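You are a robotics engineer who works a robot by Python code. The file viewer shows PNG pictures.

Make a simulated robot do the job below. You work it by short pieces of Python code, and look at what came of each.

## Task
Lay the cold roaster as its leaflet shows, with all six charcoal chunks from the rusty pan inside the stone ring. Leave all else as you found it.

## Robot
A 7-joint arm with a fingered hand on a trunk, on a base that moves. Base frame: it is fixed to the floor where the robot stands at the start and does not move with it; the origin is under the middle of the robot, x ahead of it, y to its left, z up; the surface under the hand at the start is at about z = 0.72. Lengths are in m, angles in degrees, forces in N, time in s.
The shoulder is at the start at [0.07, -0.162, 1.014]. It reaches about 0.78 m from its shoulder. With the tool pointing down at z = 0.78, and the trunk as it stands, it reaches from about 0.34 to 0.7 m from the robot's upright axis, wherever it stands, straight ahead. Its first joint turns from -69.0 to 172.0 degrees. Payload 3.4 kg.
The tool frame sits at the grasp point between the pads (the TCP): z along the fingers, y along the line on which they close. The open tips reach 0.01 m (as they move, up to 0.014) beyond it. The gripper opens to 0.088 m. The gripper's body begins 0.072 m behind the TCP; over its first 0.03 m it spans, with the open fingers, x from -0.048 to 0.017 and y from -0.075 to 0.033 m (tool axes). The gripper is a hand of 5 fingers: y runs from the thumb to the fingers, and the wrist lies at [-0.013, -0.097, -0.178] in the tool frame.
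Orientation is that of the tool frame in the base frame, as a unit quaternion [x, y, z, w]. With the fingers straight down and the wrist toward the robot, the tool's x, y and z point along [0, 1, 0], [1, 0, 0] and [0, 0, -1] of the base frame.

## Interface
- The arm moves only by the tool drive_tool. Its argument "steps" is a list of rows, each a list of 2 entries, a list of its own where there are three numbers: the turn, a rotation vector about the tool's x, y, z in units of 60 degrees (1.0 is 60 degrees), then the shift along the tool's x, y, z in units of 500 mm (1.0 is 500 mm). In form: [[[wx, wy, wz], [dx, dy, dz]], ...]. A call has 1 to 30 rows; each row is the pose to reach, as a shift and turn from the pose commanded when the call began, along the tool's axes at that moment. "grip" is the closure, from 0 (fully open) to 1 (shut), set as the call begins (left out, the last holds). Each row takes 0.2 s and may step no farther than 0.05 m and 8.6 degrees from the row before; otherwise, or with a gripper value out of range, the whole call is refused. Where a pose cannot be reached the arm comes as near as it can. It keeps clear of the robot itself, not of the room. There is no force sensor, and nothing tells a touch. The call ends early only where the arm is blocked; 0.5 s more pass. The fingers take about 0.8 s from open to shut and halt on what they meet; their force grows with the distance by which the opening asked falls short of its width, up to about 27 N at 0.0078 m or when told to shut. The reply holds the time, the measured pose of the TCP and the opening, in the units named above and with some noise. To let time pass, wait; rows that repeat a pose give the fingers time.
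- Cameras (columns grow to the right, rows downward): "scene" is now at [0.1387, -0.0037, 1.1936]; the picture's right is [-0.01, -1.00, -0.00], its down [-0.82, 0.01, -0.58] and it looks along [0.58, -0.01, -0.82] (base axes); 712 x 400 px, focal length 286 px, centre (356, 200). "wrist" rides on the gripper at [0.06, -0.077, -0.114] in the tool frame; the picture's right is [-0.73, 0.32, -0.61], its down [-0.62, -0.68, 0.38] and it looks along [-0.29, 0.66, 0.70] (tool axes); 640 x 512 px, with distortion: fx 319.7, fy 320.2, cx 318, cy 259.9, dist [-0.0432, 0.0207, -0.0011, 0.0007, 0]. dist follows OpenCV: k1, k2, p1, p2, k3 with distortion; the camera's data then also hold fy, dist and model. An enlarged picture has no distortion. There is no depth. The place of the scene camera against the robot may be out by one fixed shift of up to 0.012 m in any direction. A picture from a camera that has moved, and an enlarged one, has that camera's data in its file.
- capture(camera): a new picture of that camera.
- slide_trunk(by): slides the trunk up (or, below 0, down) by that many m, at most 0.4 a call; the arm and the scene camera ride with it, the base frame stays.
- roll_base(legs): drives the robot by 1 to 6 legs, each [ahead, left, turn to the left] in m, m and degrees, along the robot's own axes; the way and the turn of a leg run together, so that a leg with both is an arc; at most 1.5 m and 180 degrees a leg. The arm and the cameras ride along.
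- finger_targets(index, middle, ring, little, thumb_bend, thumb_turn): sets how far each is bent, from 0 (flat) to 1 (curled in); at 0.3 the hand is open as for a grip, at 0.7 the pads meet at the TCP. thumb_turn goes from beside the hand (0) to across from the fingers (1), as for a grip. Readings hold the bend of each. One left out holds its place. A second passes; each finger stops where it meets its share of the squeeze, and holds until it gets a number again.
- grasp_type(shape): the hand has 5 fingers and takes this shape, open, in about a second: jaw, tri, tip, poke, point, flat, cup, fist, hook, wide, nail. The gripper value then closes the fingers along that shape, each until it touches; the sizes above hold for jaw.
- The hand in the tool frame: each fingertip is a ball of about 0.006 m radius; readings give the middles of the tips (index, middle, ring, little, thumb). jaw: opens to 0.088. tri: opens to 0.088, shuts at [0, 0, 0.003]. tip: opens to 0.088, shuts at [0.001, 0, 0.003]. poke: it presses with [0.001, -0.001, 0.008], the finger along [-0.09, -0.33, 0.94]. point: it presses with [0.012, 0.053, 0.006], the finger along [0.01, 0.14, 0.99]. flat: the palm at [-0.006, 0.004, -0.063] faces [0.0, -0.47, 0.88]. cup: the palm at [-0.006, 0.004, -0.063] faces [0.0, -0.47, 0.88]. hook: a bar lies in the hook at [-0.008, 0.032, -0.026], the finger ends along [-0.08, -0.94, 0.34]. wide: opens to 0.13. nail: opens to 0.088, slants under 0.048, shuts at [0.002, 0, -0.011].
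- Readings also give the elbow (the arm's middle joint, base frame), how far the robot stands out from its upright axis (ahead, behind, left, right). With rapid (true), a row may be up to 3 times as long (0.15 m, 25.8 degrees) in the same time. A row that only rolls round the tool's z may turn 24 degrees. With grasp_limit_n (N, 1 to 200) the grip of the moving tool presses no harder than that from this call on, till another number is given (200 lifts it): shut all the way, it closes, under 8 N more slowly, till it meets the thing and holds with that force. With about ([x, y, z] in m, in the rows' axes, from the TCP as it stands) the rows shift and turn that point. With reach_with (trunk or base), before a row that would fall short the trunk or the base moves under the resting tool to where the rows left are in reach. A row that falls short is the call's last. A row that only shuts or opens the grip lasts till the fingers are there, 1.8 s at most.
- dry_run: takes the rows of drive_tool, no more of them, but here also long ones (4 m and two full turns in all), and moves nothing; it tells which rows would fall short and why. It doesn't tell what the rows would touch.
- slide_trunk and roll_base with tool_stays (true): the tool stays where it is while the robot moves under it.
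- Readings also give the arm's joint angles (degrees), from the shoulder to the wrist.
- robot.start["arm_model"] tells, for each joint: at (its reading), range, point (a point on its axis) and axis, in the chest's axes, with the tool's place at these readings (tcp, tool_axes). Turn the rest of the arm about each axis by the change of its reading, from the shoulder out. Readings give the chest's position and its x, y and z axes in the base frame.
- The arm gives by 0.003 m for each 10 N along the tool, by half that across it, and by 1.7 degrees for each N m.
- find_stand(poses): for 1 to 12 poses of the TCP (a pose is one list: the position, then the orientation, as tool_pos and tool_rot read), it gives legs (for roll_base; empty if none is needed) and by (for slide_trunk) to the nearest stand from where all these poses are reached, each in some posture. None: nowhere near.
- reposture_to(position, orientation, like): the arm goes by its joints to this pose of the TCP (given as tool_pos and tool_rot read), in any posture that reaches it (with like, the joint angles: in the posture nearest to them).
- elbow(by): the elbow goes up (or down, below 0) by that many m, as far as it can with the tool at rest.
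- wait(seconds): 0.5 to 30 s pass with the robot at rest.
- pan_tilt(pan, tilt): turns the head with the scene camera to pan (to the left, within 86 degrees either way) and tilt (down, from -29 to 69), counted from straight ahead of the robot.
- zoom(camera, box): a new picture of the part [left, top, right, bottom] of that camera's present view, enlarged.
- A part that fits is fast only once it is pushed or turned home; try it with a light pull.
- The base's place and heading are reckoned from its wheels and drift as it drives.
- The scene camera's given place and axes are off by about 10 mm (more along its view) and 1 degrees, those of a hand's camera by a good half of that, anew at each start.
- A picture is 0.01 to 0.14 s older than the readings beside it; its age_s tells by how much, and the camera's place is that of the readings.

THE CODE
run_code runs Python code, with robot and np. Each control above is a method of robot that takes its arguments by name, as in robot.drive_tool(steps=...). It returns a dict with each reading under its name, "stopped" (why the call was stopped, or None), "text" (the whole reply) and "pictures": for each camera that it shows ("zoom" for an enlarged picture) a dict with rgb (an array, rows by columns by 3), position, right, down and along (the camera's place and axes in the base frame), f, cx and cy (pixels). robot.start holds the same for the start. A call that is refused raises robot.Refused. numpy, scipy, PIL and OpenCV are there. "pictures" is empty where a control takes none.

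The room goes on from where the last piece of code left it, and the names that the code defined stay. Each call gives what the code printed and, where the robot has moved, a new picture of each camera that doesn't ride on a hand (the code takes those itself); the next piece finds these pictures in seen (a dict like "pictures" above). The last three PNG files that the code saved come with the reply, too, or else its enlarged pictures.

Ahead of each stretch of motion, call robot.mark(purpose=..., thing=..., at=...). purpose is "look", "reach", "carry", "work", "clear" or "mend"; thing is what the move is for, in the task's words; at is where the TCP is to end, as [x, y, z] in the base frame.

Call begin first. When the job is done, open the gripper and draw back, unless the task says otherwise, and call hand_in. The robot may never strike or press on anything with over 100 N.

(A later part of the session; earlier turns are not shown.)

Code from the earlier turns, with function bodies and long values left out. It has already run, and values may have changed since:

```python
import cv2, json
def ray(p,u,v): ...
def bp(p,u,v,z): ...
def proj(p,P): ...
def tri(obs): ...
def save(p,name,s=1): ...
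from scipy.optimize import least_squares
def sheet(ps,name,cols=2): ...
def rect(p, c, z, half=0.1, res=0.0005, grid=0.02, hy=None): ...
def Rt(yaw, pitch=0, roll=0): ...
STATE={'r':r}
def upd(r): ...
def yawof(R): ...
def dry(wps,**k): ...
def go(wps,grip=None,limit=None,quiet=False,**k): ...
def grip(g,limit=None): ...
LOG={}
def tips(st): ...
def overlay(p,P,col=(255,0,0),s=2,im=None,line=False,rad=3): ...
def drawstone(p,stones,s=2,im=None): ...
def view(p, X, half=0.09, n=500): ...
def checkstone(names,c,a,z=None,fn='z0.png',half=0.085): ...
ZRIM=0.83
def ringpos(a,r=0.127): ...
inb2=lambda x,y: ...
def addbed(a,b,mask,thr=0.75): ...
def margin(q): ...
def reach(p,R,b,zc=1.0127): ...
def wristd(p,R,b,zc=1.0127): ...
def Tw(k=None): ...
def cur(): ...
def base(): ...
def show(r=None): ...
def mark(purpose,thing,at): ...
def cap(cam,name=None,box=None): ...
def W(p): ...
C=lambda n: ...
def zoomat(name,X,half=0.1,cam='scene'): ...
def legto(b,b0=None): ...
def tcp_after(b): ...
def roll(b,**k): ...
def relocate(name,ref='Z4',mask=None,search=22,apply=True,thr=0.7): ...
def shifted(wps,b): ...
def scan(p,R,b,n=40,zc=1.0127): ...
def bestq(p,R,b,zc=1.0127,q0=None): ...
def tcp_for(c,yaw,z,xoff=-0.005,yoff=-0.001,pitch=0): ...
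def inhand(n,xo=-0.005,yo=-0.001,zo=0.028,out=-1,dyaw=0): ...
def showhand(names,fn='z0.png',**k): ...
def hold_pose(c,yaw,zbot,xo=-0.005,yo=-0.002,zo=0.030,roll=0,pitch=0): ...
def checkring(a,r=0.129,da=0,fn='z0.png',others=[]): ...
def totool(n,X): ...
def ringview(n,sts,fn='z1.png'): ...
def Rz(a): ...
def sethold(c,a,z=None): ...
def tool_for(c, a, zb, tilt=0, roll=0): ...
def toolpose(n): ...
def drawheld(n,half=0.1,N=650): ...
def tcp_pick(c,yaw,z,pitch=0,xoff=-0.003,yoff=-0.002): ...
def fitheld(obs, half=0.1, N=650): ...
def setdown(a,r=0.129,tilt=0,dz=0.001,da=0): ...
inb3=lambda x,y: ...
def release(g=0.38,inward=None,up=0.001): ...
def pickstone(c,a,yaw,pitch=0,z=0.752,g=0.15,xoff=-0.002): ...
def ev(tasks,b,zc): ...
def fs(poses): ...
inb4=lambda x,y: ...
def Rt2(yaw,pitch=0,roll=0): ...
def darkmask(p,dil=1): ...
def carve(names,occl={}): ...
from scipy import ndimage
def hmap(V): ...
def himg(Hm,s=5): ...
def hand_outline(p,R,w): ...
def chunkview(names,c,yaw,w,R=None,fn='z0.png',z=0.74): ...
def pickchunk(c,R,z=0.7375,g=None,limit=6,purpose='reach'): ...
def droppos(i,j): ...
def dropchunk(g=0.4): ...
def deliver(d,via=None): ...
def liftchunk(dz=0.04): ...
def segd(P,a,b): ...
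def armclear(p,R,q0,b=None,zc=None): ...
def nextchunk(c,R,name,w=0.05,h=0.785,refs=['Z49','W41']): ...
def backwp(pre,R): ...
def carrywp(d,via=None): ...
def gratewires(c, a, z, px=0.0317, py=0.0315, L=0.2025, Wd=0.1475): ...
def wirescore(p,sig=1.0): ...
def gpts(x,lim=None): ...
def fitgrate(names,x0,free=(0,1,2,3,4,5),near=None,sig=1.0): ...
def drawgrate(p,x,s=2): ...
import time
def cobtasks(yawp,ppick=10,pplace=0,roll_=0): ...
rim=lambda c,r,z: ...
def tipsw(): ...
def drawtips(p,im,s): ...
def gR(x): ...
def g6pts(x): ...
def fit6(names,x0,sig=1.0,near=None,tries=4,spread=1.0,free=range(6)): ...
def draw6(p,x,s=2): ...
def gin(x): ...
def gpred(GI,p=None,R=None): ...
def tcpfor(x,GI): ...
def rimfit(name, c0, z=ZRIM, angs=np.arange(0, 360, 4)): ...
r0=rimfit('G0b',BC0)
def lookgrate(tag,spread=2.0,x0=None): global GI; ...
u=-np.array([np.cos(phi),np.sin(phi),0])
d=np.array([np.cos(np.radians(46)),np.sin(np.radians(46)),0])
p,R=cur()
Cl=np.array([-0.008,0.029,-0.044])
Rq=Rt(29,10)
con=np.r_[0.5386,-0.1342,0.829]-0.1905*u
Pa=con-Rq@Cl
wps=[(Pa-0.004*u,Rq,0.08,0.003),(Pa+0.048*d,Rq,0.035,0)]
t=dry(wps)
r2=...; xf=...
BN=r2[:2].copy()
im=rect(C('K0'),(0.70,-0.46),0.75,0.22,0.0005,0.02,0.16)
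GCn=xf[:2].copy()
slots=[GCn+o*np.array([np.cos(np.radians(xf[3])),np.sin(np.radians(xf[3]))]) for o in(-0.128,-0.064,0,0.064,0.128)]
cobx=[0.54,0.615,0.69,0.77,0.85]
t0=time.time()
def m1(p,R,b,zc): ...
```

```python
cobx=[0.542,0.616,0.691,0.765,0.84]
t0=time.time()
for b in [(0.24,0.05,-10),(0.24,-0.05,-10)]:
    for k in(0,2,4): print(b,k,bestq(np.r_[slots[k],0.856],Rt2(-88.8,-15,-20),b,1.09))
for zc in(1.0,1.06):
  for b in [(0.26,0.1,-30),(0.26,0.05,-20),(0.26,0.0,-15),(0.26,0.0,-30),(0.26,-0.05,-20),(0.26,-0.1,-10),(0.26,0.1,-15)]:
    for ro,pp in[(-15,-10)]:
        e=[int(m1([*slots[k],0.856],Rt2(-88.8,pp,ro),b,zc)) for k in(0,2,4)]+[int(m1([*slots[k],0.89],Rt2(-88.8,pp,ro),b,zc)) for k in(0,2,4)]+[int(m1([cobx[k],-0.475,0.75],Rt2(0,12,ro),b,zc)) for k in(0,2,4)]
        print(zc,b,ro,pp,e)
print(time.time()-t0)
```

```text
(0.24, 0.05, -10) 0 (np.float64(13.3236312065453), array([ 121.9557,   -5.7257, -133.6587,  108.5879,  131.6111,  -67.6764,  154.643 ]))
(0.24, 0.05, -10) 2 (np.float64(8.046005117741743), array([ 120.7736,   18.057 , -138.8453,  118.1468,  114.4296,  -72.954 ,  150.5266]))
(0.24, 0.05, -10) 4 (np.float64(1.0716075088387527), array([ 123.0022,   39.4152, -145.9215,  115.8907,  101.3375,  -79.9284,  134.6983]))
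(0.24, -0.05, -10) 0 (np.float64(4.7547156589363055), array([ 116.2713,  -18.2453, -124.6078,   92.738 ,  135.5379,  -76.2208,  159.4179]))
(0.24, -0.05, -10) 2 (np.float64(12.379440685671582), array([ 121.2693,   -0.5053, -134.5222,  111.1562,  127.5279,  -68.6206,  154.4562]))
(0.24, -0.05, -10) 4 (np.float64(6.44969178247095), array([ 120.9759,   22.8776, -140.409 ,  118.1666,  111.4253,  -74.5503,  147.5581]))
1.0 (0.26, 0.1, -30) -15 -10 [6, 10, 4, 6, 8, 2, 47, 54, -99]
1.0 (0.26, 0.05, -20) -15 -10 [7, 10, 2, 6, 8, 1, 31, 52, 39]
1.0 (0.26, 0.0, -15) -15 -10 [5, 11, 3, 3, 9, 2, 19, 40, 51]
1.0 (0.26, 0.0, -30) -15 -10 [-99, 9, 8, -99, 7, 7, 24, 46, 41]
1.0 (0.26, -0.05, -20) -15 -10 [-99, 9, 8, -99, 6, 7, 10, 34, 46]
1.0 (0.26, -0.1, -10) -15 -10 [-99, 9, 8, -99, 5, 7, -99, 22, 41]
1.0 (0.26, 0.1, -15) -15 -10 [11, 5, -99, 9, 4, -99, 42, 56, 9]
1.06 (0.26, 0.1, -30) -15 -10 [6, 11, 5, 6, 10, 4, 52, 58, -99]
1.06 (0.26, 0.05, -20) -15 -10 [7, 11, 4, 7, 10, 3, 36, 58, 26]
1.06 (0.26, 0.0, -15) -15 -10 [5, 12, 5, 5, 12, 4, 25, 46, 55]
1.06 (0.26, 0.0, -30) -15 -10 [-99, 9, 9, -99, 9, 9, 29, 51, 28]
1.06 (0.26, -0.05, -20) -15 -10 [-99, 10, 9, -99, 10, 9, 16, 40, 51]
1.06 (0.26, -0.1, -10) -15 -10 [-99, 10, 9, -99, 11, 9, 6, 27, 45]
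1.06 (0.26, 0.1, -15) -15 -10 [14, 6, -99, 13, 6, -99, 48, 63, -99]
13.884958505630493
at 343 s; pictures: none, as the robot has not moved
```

```python
t0=time.time()
for zc in(1.09,):
  for b in [(0.2,-0.1,0),(0.2,-0.15,0),(0.17,-0.15,0),(0.17,-0.2,0),(0.15,-0.15,10),(0.17,-0.15,-10),(0.13,-0.2,5),(0.15,-0.1,10),(0.2,-0.05,5)]:
    e=[int(m1([*slots[k],0.856],Rt2(91.2,0,0),b,zc)) for k in(0,2,4)]+[int(m1([*slots[k],0.93],Rt2(91.2,0,0),b,zc)) for k in(0,2,4)]+[int(m1([cobx[k],-0.475,0.75],Rt2(0,8,0),b,zc)) for k in(0,2,4)]+[int(m1([cobx[k],-0.46,0.9],Rt2(15,8,0),b,zc)) for k in(0,2,4)]
    print(zc,b,e,[round(wristd(np.r_[cobx[k],-0.475,0.75],Rt2(0,8,0),b,zc),3) for k in(0,4)],[round(wristd(np.r_[slots[k],0.9],Rt2(91,0,0),b,zc),3) for k in(0,4)])
print(time.time()-t0)
```

```text
1.09 (0.2, -0.1, 0) [28, 19, 21, 27, 18, 20, 21, 45, 51, 13, 38, 42] [np.float64(0.327), np.float64(0.535)] [np.float64(0.351), np.float64(0.324)]
1.09 (0.2, -0.15, 0) [35, 21, 19, 34, 20, 18, 13, 38, 54, 3, 31, 43] [np.float64(0.294), np.float64(0.515)] [np.float64(0.378), np.float64(0.315)]
1.09 (0.17, -0.15, 0) [35, 28, 26, 35, 27, 25, 17, 45, 47, 8, 38, 43] [np.float64(0.311), np.float64(0.542)] [np.float64(0.402), np.float64(0.344)]
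1.09 (0.17, -0.2, 0) [26, 33, 26, 26, 32, 25, 11, 39, 51, 1, 32, 44] [np.float64(0.285), np.float64(0.527)] [np.float64(0.432), np.float64(0.343)]
1.09 (0.15, -0.15, 10) [38, 26, 25, 37, 25, 24, 18, 45, 48, 9, 38, 41] [np.float64(0.315), np.float64(0.541)] [np.float64(0.389), np.float64(0.34)]
1.09 (0.17, -0.15, -10) [22, 36, 34, 23, 35, 30, 20, 46, 29, 11, 41, 41] [np.float64(0.323), np.float64(0.564)] [np.float64(0.432), np.float64(0.372)]
1.09 (0.13, -0.2, 5) [31, 39, 33, 31, 37, 32, 16, 44, 39, 6, 39, 43] [np.float64(0.305), np.float64(0.553)] [np.float64(0.449), np.float64(0.369)]
1.09 (0.15, -0.1, 10) [32, 24, 28, 31, 23, 20, 26, 53, 33, 19, 43, 38] [np.float64(0.348), np.float64(0.561)] [np.float64(0.365), np.float64(0.351)]
1.09 (0.2, -0.05, 5) [19, 15, 23, 18, 14, 14, 30, 53, 41, 23, 46, 37] [np.float64(0.363), np.float64(0.55)] [np.float64(0.315), np.float64(0.331)]
4.539454936981201
at 343 s; pictures: none, as the robot has not moved
```

```python
p,R=cur()
SC=(0.165,-0.11,5)
wps=[(p-0.035*u+[0,0,0.012],R,0.10,0.015),((0.352,-0.185,0.885),Rt(4,8),0.18)]
t=dry(wps)
if 'every row' in t:
    mark('clear','basin',[0.352,-0.185,0.885])
    go(wps)
    zoomat('P2g',[0.565,-0.115,0.83],0.27);r2=rimfit('P2g',BN);BN=r2[:2].copy()
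    xf=fit6(['P2g'],xf,sig=1.2,tries=3,free=(0,1,3));print('off centre',xf[:2]-BN)
    zoomat('K0',[0.69,-0.46,0.75],0.2)
    mark('reach','cob',[0.542,-0.475,0.75])
    upd(robot.grasp_type(shape='jaw'));print(tcp_after(SC))
    roll(SC)
    upd(robot.pan_tilt(pan=-26,tilt=50))
    cap('scene','K1');cap('wrist','K1w');zoomat('K1g',[0.565,-0.115,0.83],0.27);zoomat('K1c',[0.69,-0.47,0.75],0.22)
    sheet([LOG['K1w'],LOG['K1g'],LOG['K1c']],'a.png')
```

```text
7 every row is in reach
fingertips at the last pose, as now bent (base frame): [[0.36, -0.166, 0.931], [0.358, -0.18, 0.934], [0.358, -0.193, 0.936], [0.357, -0.203, 0.94], [0.381, -0.153, 0.901]]
STOP/short 0.013653846273815034 time: 344.8
tool_pos: [0.3687, -0.1697, 0.8852]
tool_rot: [0.67, 0.741, 0.029, 0.042]
grip_width: 0.0805
shape: fist
bend: [1.0, 1.0, 1.0, 1.0, 0.85, 0.85]
fingertips: [[0.0046, -0.0044, -0.0493], [-0.0082, -0.0052, -0.0475], [-0.021, -0.0084, -0.0522], [-0.0311, -0.0095, -0.0558], [0.0174, 0.0147, -0.0152]]
joint angles: [109.2, 129.9, -107.9, 135.9, 72.4, -54.6, 8.3]
elbow: [-0.0023, -0.2146, 1.0278]
joints allow a turn about the tool's z of: [20.0, -90.0]
trunk travel left (down, up): [-0.58, 0.36]
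robot x, y, heading: [0.0495, 0.21, 5.1]
stands out: [0.309, 0.261, 0.261, 0.487]
chest position: [0.0526, 0.2039, 1.095]
chest axes: [[0.9958, 0.0914, 0.0008], [-0.0914, 0.9958, 0.0023], [-0.0005, -0.0024, 1.0]]
head pan, tilt: [-16.0, 43.9]
t 344.8 pos [ 0.3631 -0.1771  0.8852] yaw 5.1 z [ 0.101 -0.014 -0.995] w 0.0805 q [109.2, 129.9, -107.9, 135.9, 72.4, -54.6, 8.3] elb [-0.0023, -0.2146, 1.0278] base [0.0477 0.2057 4.5397] stop None
rim P2g [ 0.5656 -0.1171  0.1908] 52 0.00027
grate6 [  0.5645  -0.1211   0.8315 -88.8142   0.       0.    ] score 0.15
off centre [-0.001 -0.004]
[ 0.4847 -0.4909  0.8854]
t 348.3 pos [ 0.4924 -0.4994  0.8874] yaw 6.0 z [ 0.102 -0.012 -0.995] w 0.0869 q [109.3, 129.7, -107.9, 135.9, 72.4, -54.6, 8.3] elb [0.1289, -0.5464, 1.028] base [ 0.1746 -0.1251  5.6397] stop None
at 349 s; pictures: scene, a.png
```

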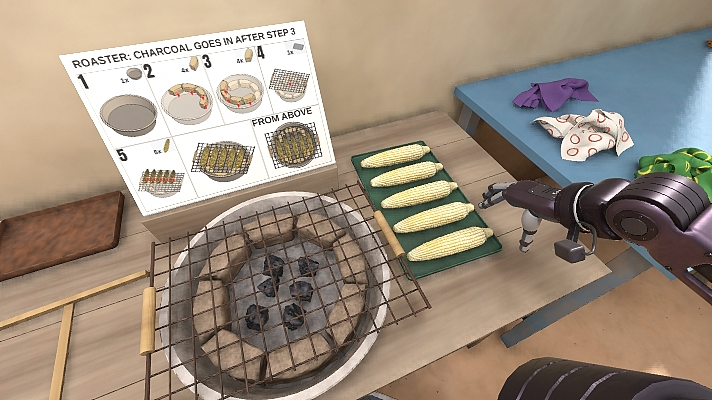

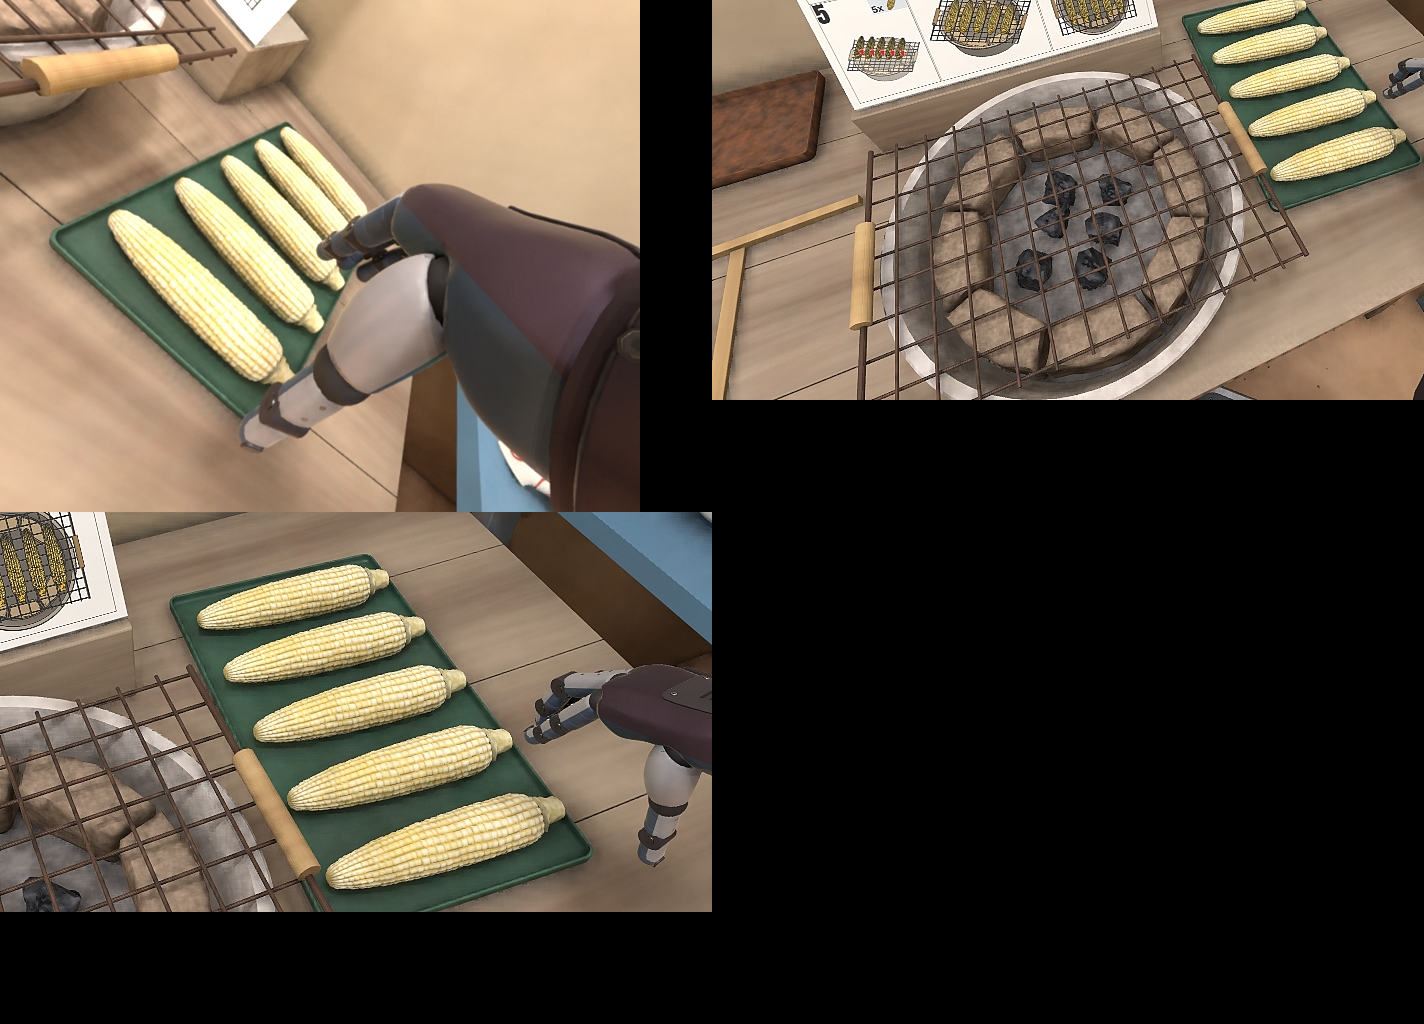

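```python
r3=rimfit('K1g',BN);r3=rimfit('K1g',r3[:2])
xg=fit6(['K1g'],[r3[0]-0.001,r3[1]-0.004,0.8315,-88.8,0,0],sig=1.2,tries=6,free=(0,1,3));print(xg[:2]-r3[:2])
xg2=fit6(['K1g','K1'],xg,sig=1.0,tries=2)
def cobmask(p):
    im=cv2.GaussianBlur(p['rgb'],(0,0),0.8).astype(float)
    m=(im[...,1]>0.88*im[...,0])&(im[...,0]>150)&(im[...,2]<im[...,1]*0.97)&(im[...,0]>im[...,1]*0.98)
    m=ndimage.binary_fill_holes(ndimage.binary_closing(m,iterations=2));return ndimage.binary_opening(m,iterations=2)
tipsK=[(330,365),(290,289),(256,220),(226,162),(200,109)];endsK=[(560,296),(508,228),(462,167),(421,112),(386,66)]
tipsW=[(114,215),(180,182),(226,160),(259,143),(284,129)]
for k in range(5):
    X,e=tri([(C('K1c'),*tipsK[k]),(C('K1w'),*tipsW[k])]);print(k,X,e,bp(C('K1c'),*endsK[k],0.751))
for k,uv in[(1,(316,328)),(2,(337,286))]: print(tri([(C('K1c'),*endsK[k]),(C('K1w'),*uv)]))
sheet([(C(n)['rgb']*(0.4+0.6*cobmask(C(n))[...,None])).astype(np.uint8) for n in('K1c','K1w')],'a.png')
```

```text
rim K1g [ 0.5683 -0.1174  0.1903] 46 0.00024
rim K1g [ 0.5683 -0.1174  0.1902] 47 0.00024
grate6 [  0.567   -0.1214   0.8315 -88.6531   0.       0.    ] score 0.179
[-0.0013 -0.004 ]
grate6 [  0.5674  -0.1212   0.831  -88.6499   0.04     0.3216] score 0.2
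0 [ 0.5539 -0.3725  0.7474] [array([0., 0.]), array([ 0., -0.])] [ 0.5407 -0.5739  0.751 ]
1 [ 0.6291 -0.3757  0.7462] [array([ 0.1, -1.4]), array([-1.1,  0.4])] [ 0.6143 -0.5767  0.751 ]
2 [ 0.7054 -0.3801  0.7455] [array([ 0.3, -1.1]), array([-0.8,  0.2])] [ 0.6893 -0.5801  0.751 ]
3 [ 0.7787 -0.383   0.7464] [array([ 0.6, -1.7]), array([-1.3,  0.2])] [ 0.7657 -0.584   0.751 ]
4 [ 0.8498 -0.3854  0.7499] [array([ 0.6, -1.4]), array([-1. ,  0.1])] [ 0.8377 -0.587   0.751 ]
(array([ 0.6146, -0.5771,  0.7497]), [array([-0.3,  0.5]), array([ 0.5, -0.1])])
(array([ 0.6894, -0.5799,  0.7491]), [array([-0.8,  1.3]), array([ 1.1, -0. ])])
at 349 s; pictures: a.png
```

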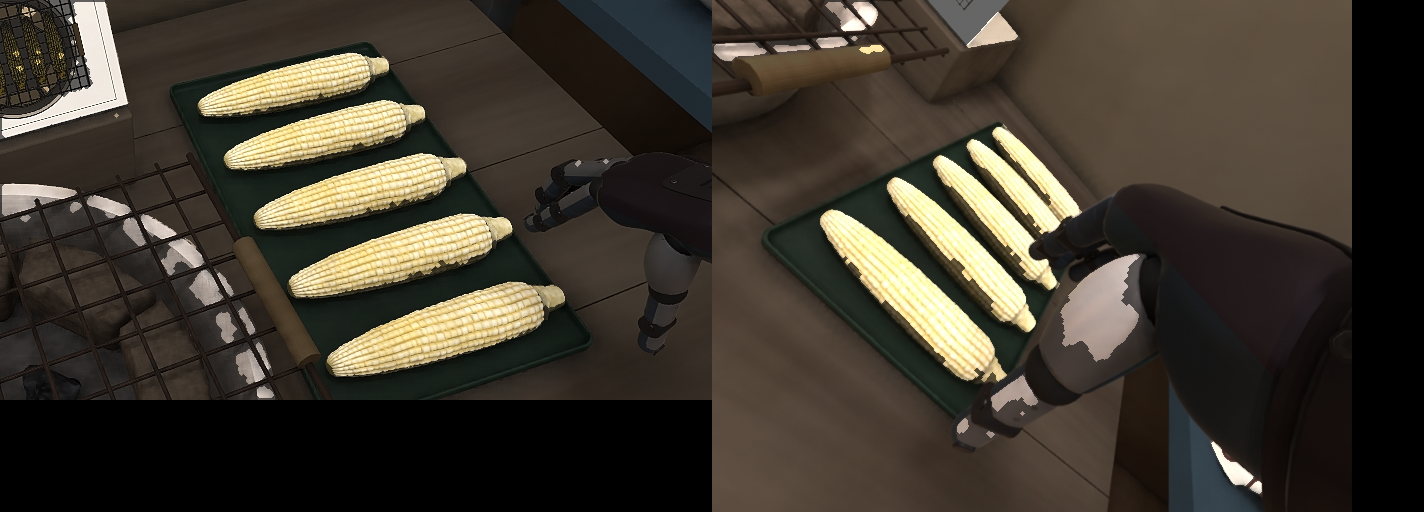

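```python
SK=np.array([0.0,0.006,0.02,0.04,0.065,0.09,0.115,0.14,0.165,0.178])   # from the tip
def cobsil(p,tip,a,z0,z1,rk,s):
    # two outline points for stations s
    d=np.array([-np.cos(a),-np.sin(a),(z1-z0)/0.2]);d/=np.linalg.norm(d);A=np.r_[tip,z0]+s[:,None]*d
    v=A-p['position'];n=np.cross(v,d);n/=np.linalg.norm(n,axis=1)[:,None];r=np.interp(s,SK,rk)
    return A,n,r
def edges(p,tip,a,z,s,rmax=0.034):
    g=p['rgb'].astype(np.float32);sc=cv2.GaussianBlur(np.log(g[...,0]+10),(0,0),0.7)
    A,n,_=cobsil(p,tip,a,z,z,np.ones(len(SK)),s);out=[];rr=np.arange(0.004,rmax,0.0002)
    for i in range(len(s)):
        for sg in(1,-1):
            P=A[i]+sg*rr[:,None]*n[i];uv=proj(p,P);pr=ndimage.map_coordinates(sc,[uv[:,1],uv[:,0]],order=1,mode='nearest')
            lo=np.where(pr<np.log(62))[0]
            if len(lo) and lo[0]>3:
                k0=lo[0];dd=np.gradient(np.exp(pr));k=max(0,k0-8)+dd[max(0,k0-8):k0+1].argmin();out.append((s[i],uv[k]))
    return out
T0=np.array([[0.5539,-0.3705],[0.6291,-0.3737],[0.7054,-0.378],[0.7787,-0.381],[0.852,-0.384]])
obs=[];ss=np.arange(0.012,0.172,0.005)
for nm,ks in[('K1c',range(5)),('K1w',(0,1,2))]:
    p=C(nm)
    for k in ks:
        for s_,uv in edges(p,T0[k],np.radians(86),0.748,ss): obs.append((k,p['position'],ray(p,*uv)))
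print(len(obs))
Kk=np.array([o[0] for o in obs]);Oo=np.array([o[1] for o in obs]);Dd=np.array([o[2] for o in obs])
def res(x):
    tx=x[:5];an=x[5:10];z0,z1=x[10:12];rk=x[12:]
    d=np.stack([-np.cos(an),-np.sin(an),np.full(5,(z1-z0)/0.2)],1)[Kk];A=np.stack([tx,T0[:,1],np.full(5,z0)],1)[Kk]
    n=np.cross(Dd,d);nn=np.linalg.norm(n,axis=1);dist=np.abs(((A-Oo)*n).sum(1))/nn
    s=(np.cross(A-Oo,Dd)*n).sum(1)/nn**2
    return np.r_[dist-np.interp(s,SK,rk),0.02*np.diff(rk,2)]
x0=np.r_[T0[:,0],np.full(5,np.radians(86)),0.747,0.749,[0.004,0.01,0.014,0.018,0.021,0.023,0.023,0.023,0.022,0.017]]
s=least_squares(res,x0,loss='cauchy',f_scale=0.0005,x_scale=np.r_[[0.001]*5,[0.01]*5,[0.001]*12]);x=s.x
print(x[:5],np.degrees(x[5:10]),x[10:12],x[12:],np.median(np.abs(s.fun)))
RK=x[12:].copy();CT=np.stack([x[:5],T0[:,1]],1);CA=x[5:10].copy();CZ=x[10:12].copy()
def drawcob(p,im,s,tip,a,z0,z1,col=(255,0,0)):
    st=np.linspace(0,0.178,25);A,n,r=cobsil(p,tip,a,z0,z1,RK,st);P=np.vstack([A+n*r[:,None],(A-n*r[:,None])[::-1]])
    return overlay(p,P,im=im,s=s,line=True,col=col)
ims=[]
for nm in('K1c','K1w'):
    im=None
    for k in range(5): im=drawcob(C(nm),im,1.4,CT[k],CA[k],*CZ)
    ims.append(im)
sheet(ims,'a.png')
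sq=np.linspace(0,0.203,200);rq=np.where(sq<0.18,np.interp(sq,SK,RK),0.009);print('COM from tip',(sq*rq**2).sum()/(rq**2).sum(),'vol',np.pi*(rq**2).mean()*0.203)
```

```text
400
[0.5555 0.6298 0.7034 0.7785 0.8529] [86.4512 86.4081 86.5035 86.318  86.4776] [0.7543 0.7474] [0.0114 0.0144 0.0175 0.0199 0.0218 0.0228 0.0224 0.0219 0.0211 0.0186] 0.0005403698379264511
COM from tip 0.09848368241564183 vol 0.00024761827427350816
at 349 s; pictures: a.png
```

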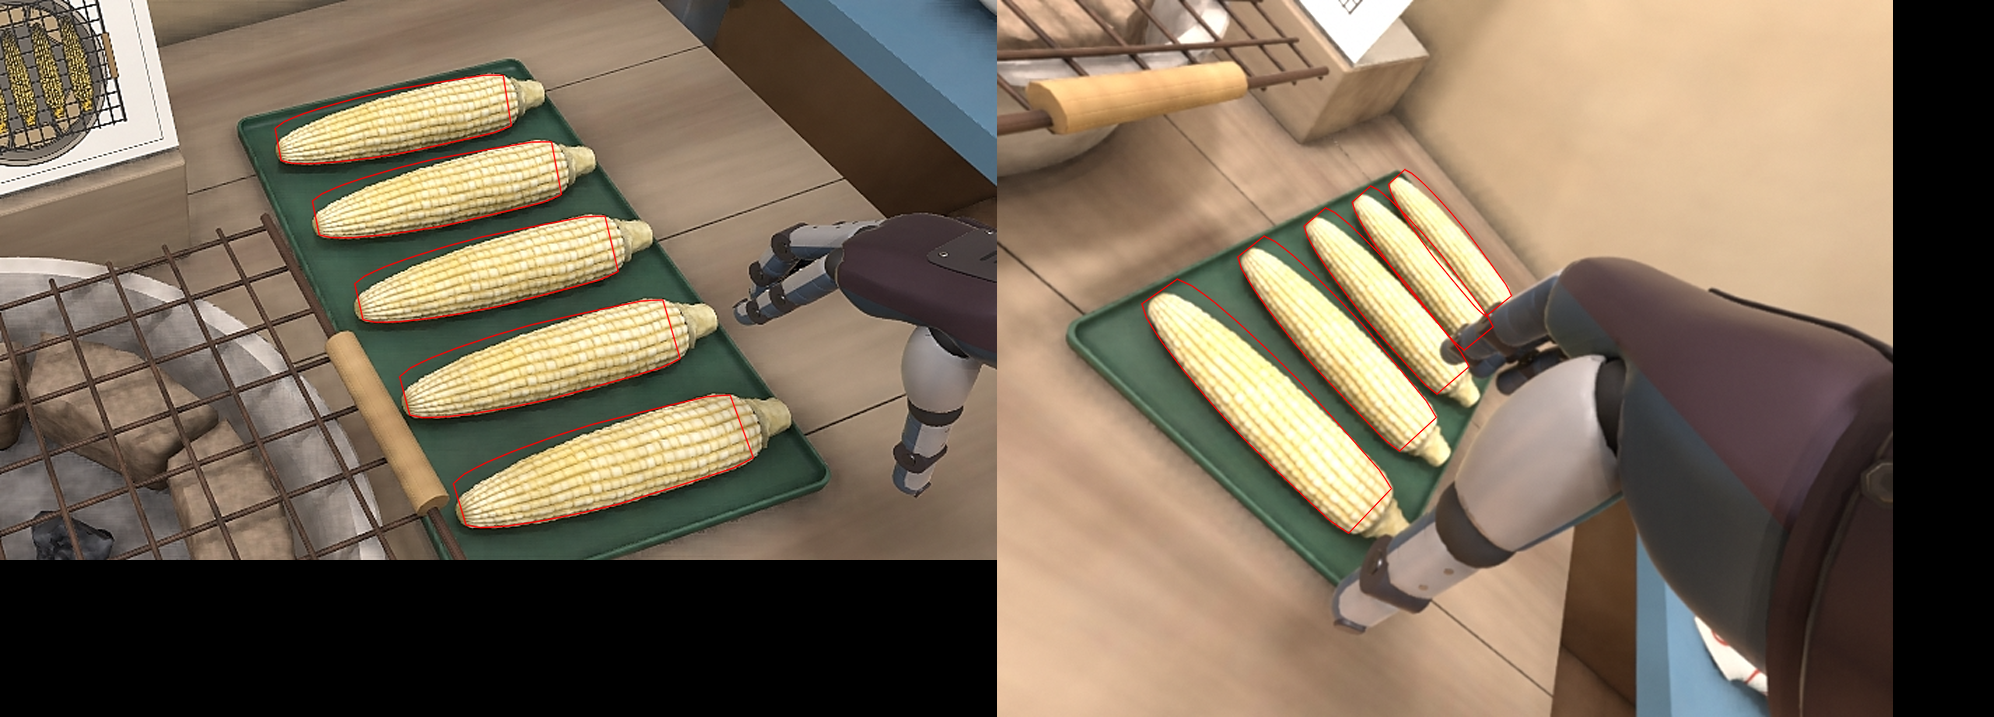

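```python
def edges(p,tip,a,z,s,rmax=0.032):
    g=cv2.GaussianBlur(p['rgb'].astype(np.float32),(0,0),0.6)
    A,n,_=cobsil(p,tip,a,z,z,np.ones(len(SK)),s);out=[];rr=np.arange(0.004,rmax,0.0002)
    for i in range(len(s)):
        for sg in(1,-1):
            P=A[i]+sg*rr[:,None]*n[i];uv=proj(p,P);pr,pg=[ndimage.map_coordinates(g[...,c],[uv[:,1],uv[:,0]],order=1,mode='nearest') for c in(0,1)]
            lo=np.where((pr<0.85*pg)|(pr<45))[0]
            if len(lo) and lo[0]>3:
                k0=lo[0];dd=np.gradient(pr);k=max(0,k0-10)+dd[max(0,k0-10):k0+1].argmin();out.append((s[i],uv[k]))
    return out
obs=[]
for nm,ks in[('K1c',range(5)),('K1w',(0,1,2))]:
    p=C(nm)
    for k in ks:
        for s_,uv in edges(p,T0[k],np.radians(86),0.748,ss): obs.append((k,p['position'],ray(p,*uv)))
Kk=np.array([o[0] for o in obs]);Oo=np.array([o[1] for o in obs]);Dd=np.array([o[2] for o in obs])
s=least_squares(res,x0,loss='cauchy',f_scale=0.0005,x_scale=np.r_[[0.001]*5,[0.01]*5,[0.001]*12]);x=s.x
print(len(obs),x[:5],np.degrees(x[5:10]),x[10:12],x[12:],np.median(np.abs(s.fun)))
RK=x[12:].copy();CT=np.stack([x[:5],T0[:,1]],1);CA=x[5:10].copy();CZ=x[10:12].copy()
ims=[]
for nm in('K1c','K1w'):
    im=None
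    for k in range(5): im=drawcob(C(nm),im,1.4,CT[k],CA[k],*CZ)
    ims.append(im)
sheet(ims,'a.png')
rq=np.where(sq<0.18,np.interp(sq,SK,RK),0.009);print('COM from tip',(sq*rq**2).sum()/(rq**2).sum(),'vol',np.pi*(rq**2).mean()*0.203)
```

```text
474 [0.5521 0.6264 0.7005 0.7754 0.8497] [87.4041 87.2127 87.1566 86.9239 86.9723] [0.7503 0.7509] [0.007  0.0102 0.0135 0.0171 0.0195 0.0212 0.0218 0.0218 0.0215 0.0206] 0.00026186367820510946
COM from tip 0.10663369469301372 vol 0.00021745655170531003
at 349 s; pictures: a.png
```

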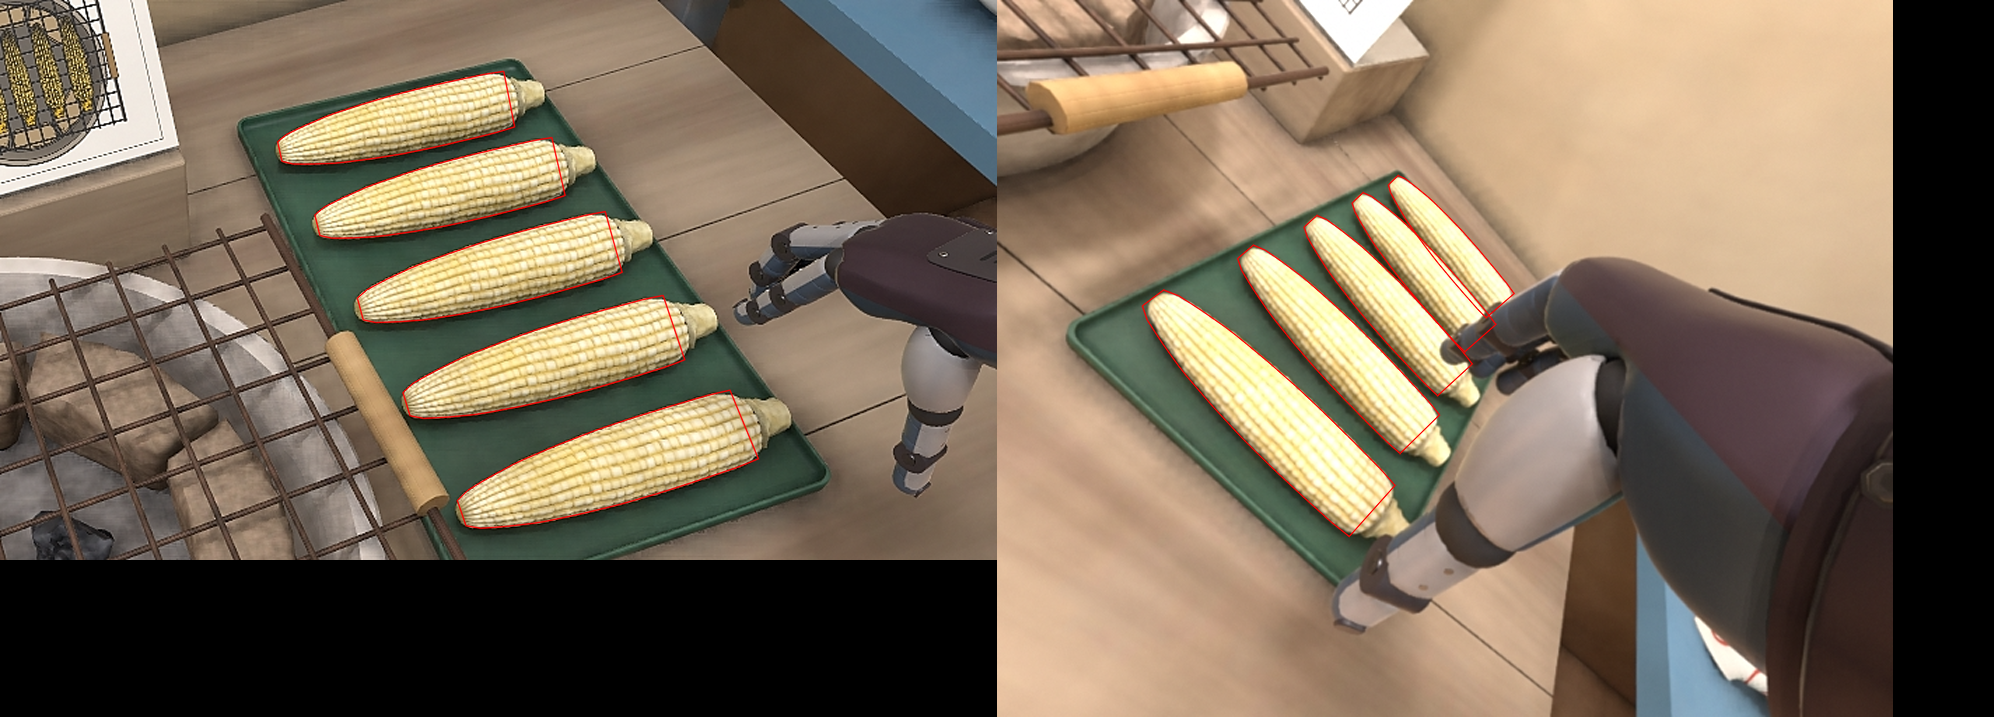

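```python
seenS=[]
for n,v in LOG.items():
    st=v.get('state')
    if st and (not seenS or seenS[-1][1]!=st.get('shape')): seenS.append((n,st.get('shape'),st.get('time')))
print(seenS)
for n,v in list(LOG.items()):
    st=v.get('state')
    if st and st.get('shape')=='jaw' and 0.03<st['grip_width']<0.05: print(n,st['grip_width'],st['fingertips']);break
SG=0.107
def cobgrasp(k):
    d=np.array([np.cos(CA[k]),np.sin(CA[k])]);return np.r_[CT[k]-SG*d,0.7505],np.degrees(CA[k])-90
GCn=np.array([0.5672,-0.1213]);GA=np.radians(-88.65);ul=np.array([np.cos(GA),np.sin(GA)]);us=np.array([-ul[1],ul[0]])
slots=[GCn+o*ul+0.005*us for o in(-0.128,-0.064,0,0.064,0.128)];print(us,slots,[cobgrasp(k) for k in range(5)])
```

```text
[('Z3', 'jaw', 3.9), ('Z43', 'tri', 174.1), ('P0w', 'fist', 340.1), ('K1', 'jaw', 349.4)]
W2 0.0464 [[0.0053, 0.0276, 0.0042], [-0.0091, 0.028, 0.0036], [-0.0232, 0.0278, -0.0004], [-0.0361, 0.0281, -0.0103], [-0.0002, -0.0328, 0.0031]]
[0.9997 0.0236] [array([0.5692, 0.0068]), array([ 0.5707, -0.0572]), array([ 0.5722, -0.1212]), array([ 0.5737, -0.1852]), array([ 0.5752, -0.2491])] [(array([ 0.5472, -0.4774,  0.7505]), np.float64(-2.5959058681258114)), (array([ 0.6212, -0.4806,  0.7505]), np.float64(-2.7873251261519414)), (array([ 0.6952, -0.4849,  0.7505]), np.float64(-2.8433972335161855)), (array([ 0.7697, -0.4878,  0.7505]), np.float64(-3.076102437646213)), (array([ 0.844 , -0.4909,  0.7505]), np.float64(-3.027677059721796))]
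at 349 s; pictures: none, as the robot has not moved
```

```python
p,R=toolpose('G2z')
X,e=tri([(C('G2z'),(1297-997)/1.4,358/1.4),(C('G2wz'),505/1.4,62/1.4)]);print('index DIP',R.T@(X-p),e)
def onplane(n,u,v,xt):
    c=C(n);d=ray(c,u,v);o=R.T@(c['position']-p);dd=R.T@d;return o+dd*(xt-o[0])/dd[0]
print('index PIP',onplane('G2z',(1252-997)/1.4,303/1.4,0.015))
X,e=tri([(C('G2z'),(1700-997)/1.4,229/1.4),(C('G2wz'),348/1.4,607/1.4)]);print('thumb IP',R.T@(X-p),e)
print(LOG['G2z']['state']['fingertips'])
```

```text
index DIP [ 0.0138  0.034  -0.0095] [array([-0.4, -0.9]), array([-1.3, -0.1])]
index PIP [ 0.015   0.0365 -0.03  ]
thumb IP [ 0.0071 -0.0354 -0.0153] [array([-1.7, -2.4]), array([-6. ,  0.5])]
[[0.0064, 0.0283, 0.0023], [-0.0065, 0.0279, 0.0026], [-0.0208, -0.0067, -0.0457], [-0.0298, -0.007, -0.0515], [-0.0009, -0.0291, 0.0018]]
at 349 s; pictures: none, as the robot has not moved
```

```python
def reachcob(k,via=None,**kw):
    P,yw=cobgrasp(k);Rk=Rt(yw,10);P=P-[0,0,0.001];z=Rk[:,2]
    wps=(via or [])+[(P-0.055*z,Rk,0.22,0.03),(P,Rk,0.10)]
    t=dry(wps,**kw)
    if 'every row' not in t: return
    mark('reach','cob',P);go(wps,grip=0.30,**kw);p,R=cur();print('err tool',R.T@(p-P),'dz',p[2]-P[2])
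    cap('wrist','C%dw'%k);zoomat('C%dz'%k,P,0.13)
    ims=[]
    for nm in('C%dw'%k,'C%dz'%k):
        ims.append(drawtips(C(nm),drawcob(C(nm),None,1.3,CT[k],CA[k],*CZ,col=(0,0,255)),1.3))
    sheet(ims,'a.png')
mark('reach','cob',cobgrasp(0)[0])
upd(robot.grasp_type(shape='tri'))
reachcob(0)
```

```text
7 every row is in reach
fingertips at the last pose, as now bent (base frame): [[0.605, -0.462, 0.754], [0.606, -0.476, 0.754], [0.542, -0.488, 0.791], [0.541, -0.497, 0.793], [0.508, -0.466, 0.739]]
t 352.2 pos [ 0.5495 -0.4743  0.7479] yaw -2.6 z [ 0.172 -0.008 -0.985] w 0.0595 q [105.6, 104.6, -147.9, 124.2, 0.9, -32.6, 82.3] elb [0.2425, -0.5788, 1.0574] base [ 0.1746 -0.1251  5.6397] stop None
err tool [0.0032 0.0019 0.002 ] dz -0.0015999999999999348
at 352 s; pictures: scene, a.png
```

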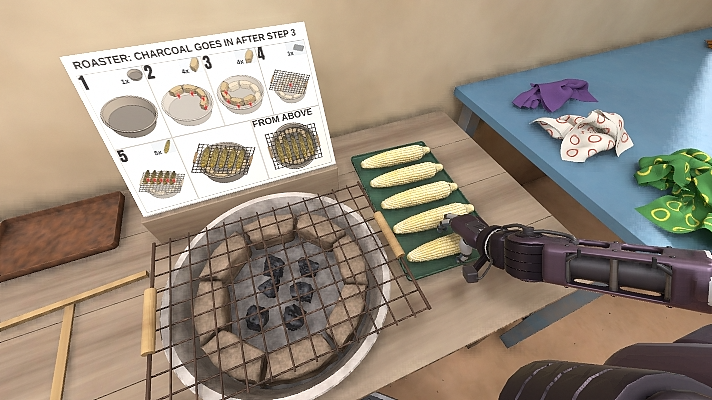

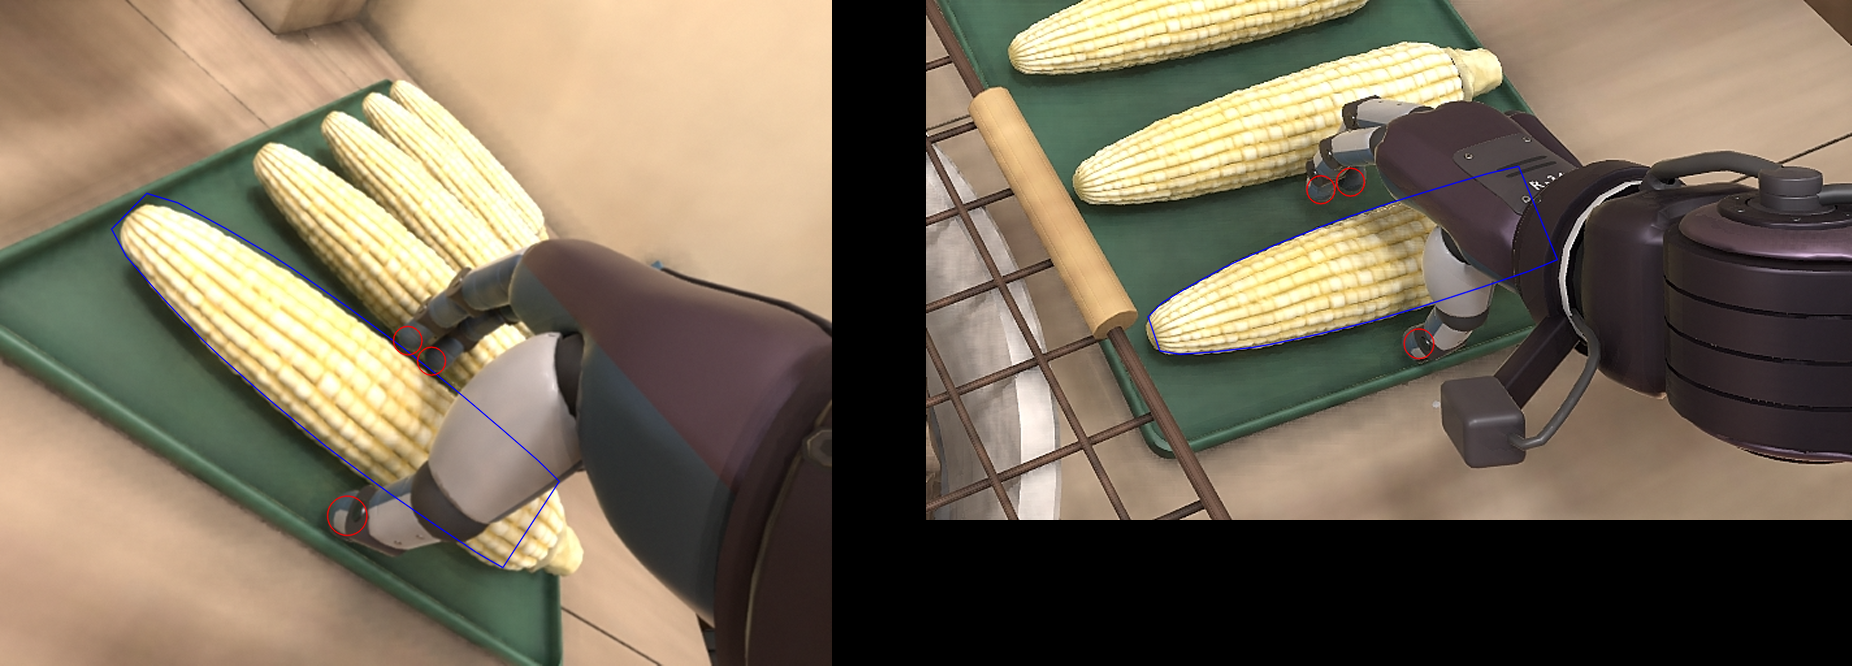

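```python
grip(1.0,9)
def carrywps(k,off=np.zeros(3),dyaw=0,top=0.012):
    p,R=cur();yw=91.35+dyaw;Rp_=Rt(yw,10);S=np.r_[slots[k],0.8545]-Rp_@off
    y0=yawof(R)
    xm=min(p[0],0.5*(p[0]+S[0])+0.02)
    return [(p+[0,0,0.03],R,0.07,0.012),((p[0]*0.8+xm*0.2,p[1]+0.01,0.885),Rt(y0+14,10),0.2,0.05),((S[0]+0.15*(p[0]-S[0]),min(S[1]-0.07,-0.3+0.5*(S[1]+0.25)),0.905),Rt(yw-14,10),0.22,0.06),((S[0],S[1]-0.004,0.892),Rp_,0.2,0.02),(S+[0,0,top],Rp_,0.08,0)]
w=carrywps(0);print([np.round(x[0],3) for x in w]);dry(w,wmax=42)
cap('wrist','C0gw');save(drawtips(C('C0gw'),drawcob(C('C0gw'),None,1.5,CT[0],CA[0],*CZ,col=(0,0,255)),1.5),'a.png')
```

```text
t 353.8 pos [ 0.5494 -0.4743  0.7481] yaw -2.6 z [ 0.173 -0.009 -0.985] w 0.0378 q [105.5, 104.6, -147.8, 124.3, 0.9, -32.7, 82.4] elb [0.2425, -0.5788, 1.0574] base [ 0.1746 -0.1251  5.6397] stop None
[[0.0082, 0.0229, 0.0027], [-0.0069, 0.0227, 0.003], [-0.0212, -0.0064, -0.0468], [-0.0312, -0.0072, -0.0528], [0.0001, -0.0284, 0.0021]] [0.55, 0.55, 0.95, 0.96, 0.52, 1.0]
[array([ 0.549, -0.474,  0.778]), array([ 0.549, -0.464,  0.885]), array([ 0.566, -0.172,  0.905]), array([0.569, 0.003, 0.892]), array([0.569, 0.007, 0.866])]
20 every row is in reach
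fingertips at the last pose, as now bent (base frame): [[0.563, 0.036, 0.868], [0.578, 0.037, 0.868], [0.593, 0.0, 0.912], [0.603, -0.001, 0.917], [0.572, -0.014, 0.86]]
at 354 s; pictures: scene, a.png
```

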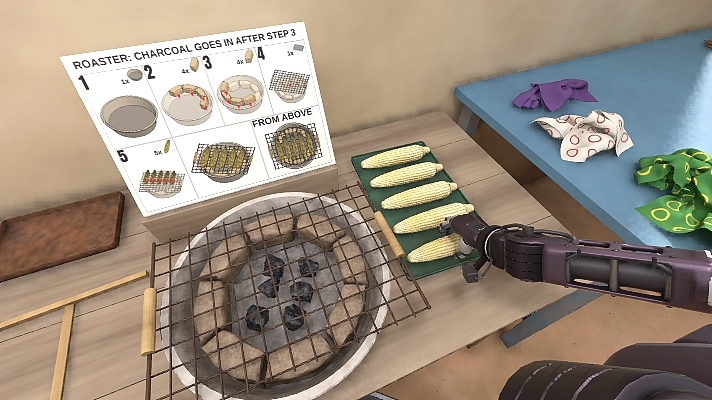

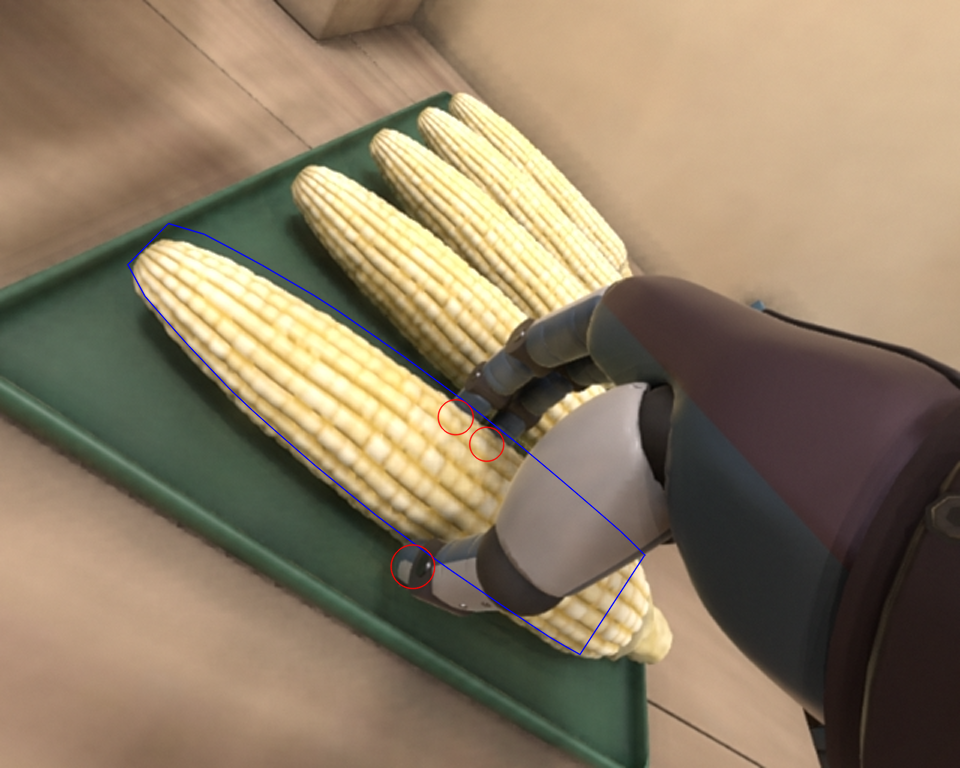

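```python
mark('carry','cob',np.r_[slots[0],0.8545])
p,R=cur()
go([(p+[0,0,0.03],R,0.07,0.012),((0.549,-0.47,0.86),Rt(8,10),0.18)])
print(STATE['r']['fingertips'])
cap('wrist','C0lw')
a=LOG['C0gw']['rgb'];b=LOG['C0lw']['rgb']
sheet([a,b,cv2.addWeighted(a,0.5,b,0.5,0)],'a.png',cols=3)
```

```text
t 356.0 pos [ 0.5462 -0.4735  0.8619] yaw 7.8 z [ 0.175  0.021 -0.984] w 0.0348 q [70.1, 113.7, -95.1, 132.9, 46.5, -25.7, 43.0] elb [0.2053, -0.5753, 1.1262] base [ 0.1746 -0.1251  5.6397] stop None
[[0.0065, 0.0222, 0.0027], [-0.0073, 0.0214, 0.0031], [-0.0209, -0.0042, -0.0549], [-0.0309, -0.0051, -0.0588], [0.0006, -0.027, 0.0029]]
at 356 s; pictures: scene, a.png
```

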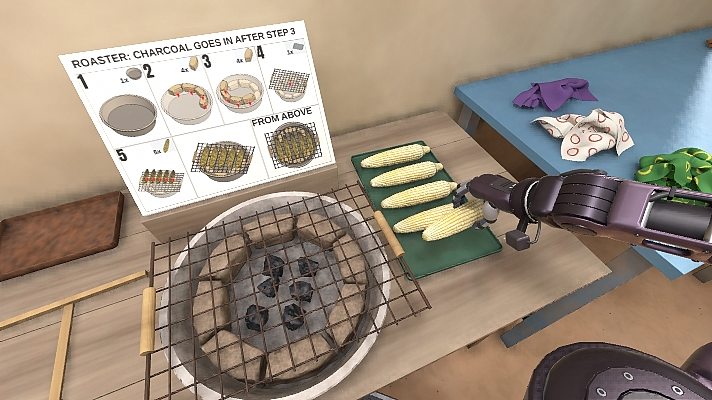

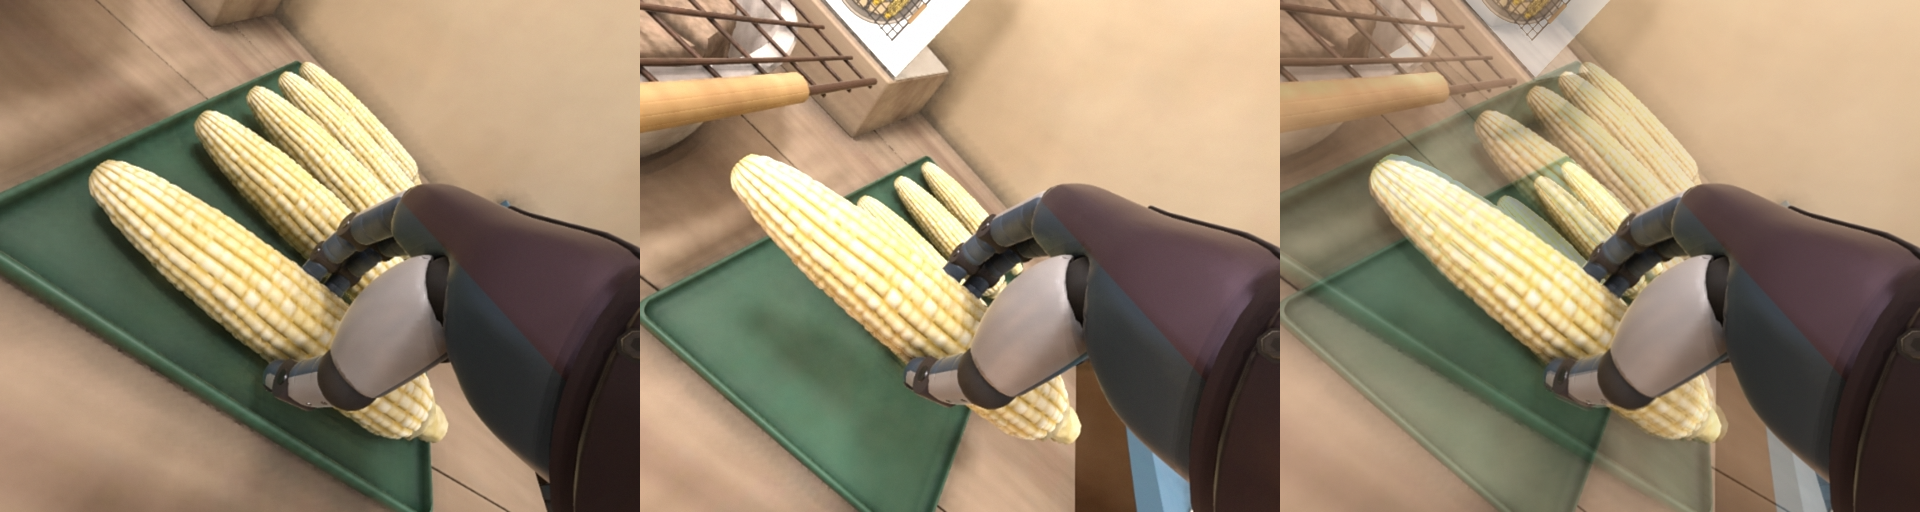

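```python
OFF=np.array([-0.003,-0.0028,-0.002])
def slotpose(k,off): 
    Rp_=Rt(91.35,10);return np.r_[slots[k],0.8545]-Rp_@off,Rp_
S,Rp_=slotpose(0,OFF)
wps=[((0.551,-0.43,0.908),Rt(22,10),0.2,0.04),((0.562,-0.14,0.912),Rt(78,10),0.22,0.06),((S[0],S[1]-0.004,0.895),Rp_,0.2,0.02),(S+[0,0,0.008],Rp_,0.08,0)]
t=dry(wps,wmax=42)
def lookplace(k,off,tag):
    cap('wrist',tag+'w');zoomat(tag+'z',np.r_[slots[k],0.85],0.16)
    p,R=cur();c=p+R@off;ax=R[:,0];tip=c+SG*ax;a=np.arctan2(ax[1],ax[0])
    xw=fit6([tag+'w'],[*GCn,0.8315,np.degrees(GA),0,0],sig=2,tries=2,free=(0,1,2),near=0.22)
    print('cob',c,'slot',slots[k],'tip',tip)
    ims=[]
    for nm in(tag+'w',tag+'z'):
        im=draw6(C(nm),np.array([*GCn,0.8315,np.degrees(GA),0,0]),1.3);ims.append(drawcob(C(nm),im,1.3,tip[:2],a,tip[2],tip[2]-0.2*ax[2],col=(0,0,255)))
    sheet(ims,'a.png')
if 'every row' in t:
    go(wps,wmax=42);print(STATE['r']['fingertips']);lookplace(0,OFF,'D0')
```

```text
16 every row is in reach
fingertips at the last pose, as now bent (base frame): [[0.562, 0.042, 0.862], [0.576, 0.043, 0.862], [0.591, 0.007, 0.914], [0.601, 0.006, 0.918], [0.571, -0.006, 0.853]]
t 360.2 pos [0.5678 0.0117 0.8623] yaw 91.3 z [-0.005  0.177 -0.984] w 0.0341 q [66.3, 27.1, -76.5, 111.3, 76.3, -52.5, -7.0] elb [0.5421, -0.3593, 0.9853] base [ 0.1746 -0.1251  5.6397] stop None
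[[0.0074, 0.0225, 0.0044], [-0.0084, 0.0217, 0.0022], [-0.0209, -0.0042, -0.0549], [-0.0309, -0.0051, -0.0588], [0.0006, -0.027, 0.0029]]
grate6 [  0.5678  -0.1225   0.8325 -88.65     0.       0.    ] score 0.084
cob [0.5709 0.0086 0.8638] slot [0.5692 0.0068] tip [0.4639 0.0062 0.8639]
at 360 s; pictures: scene, a.png
```

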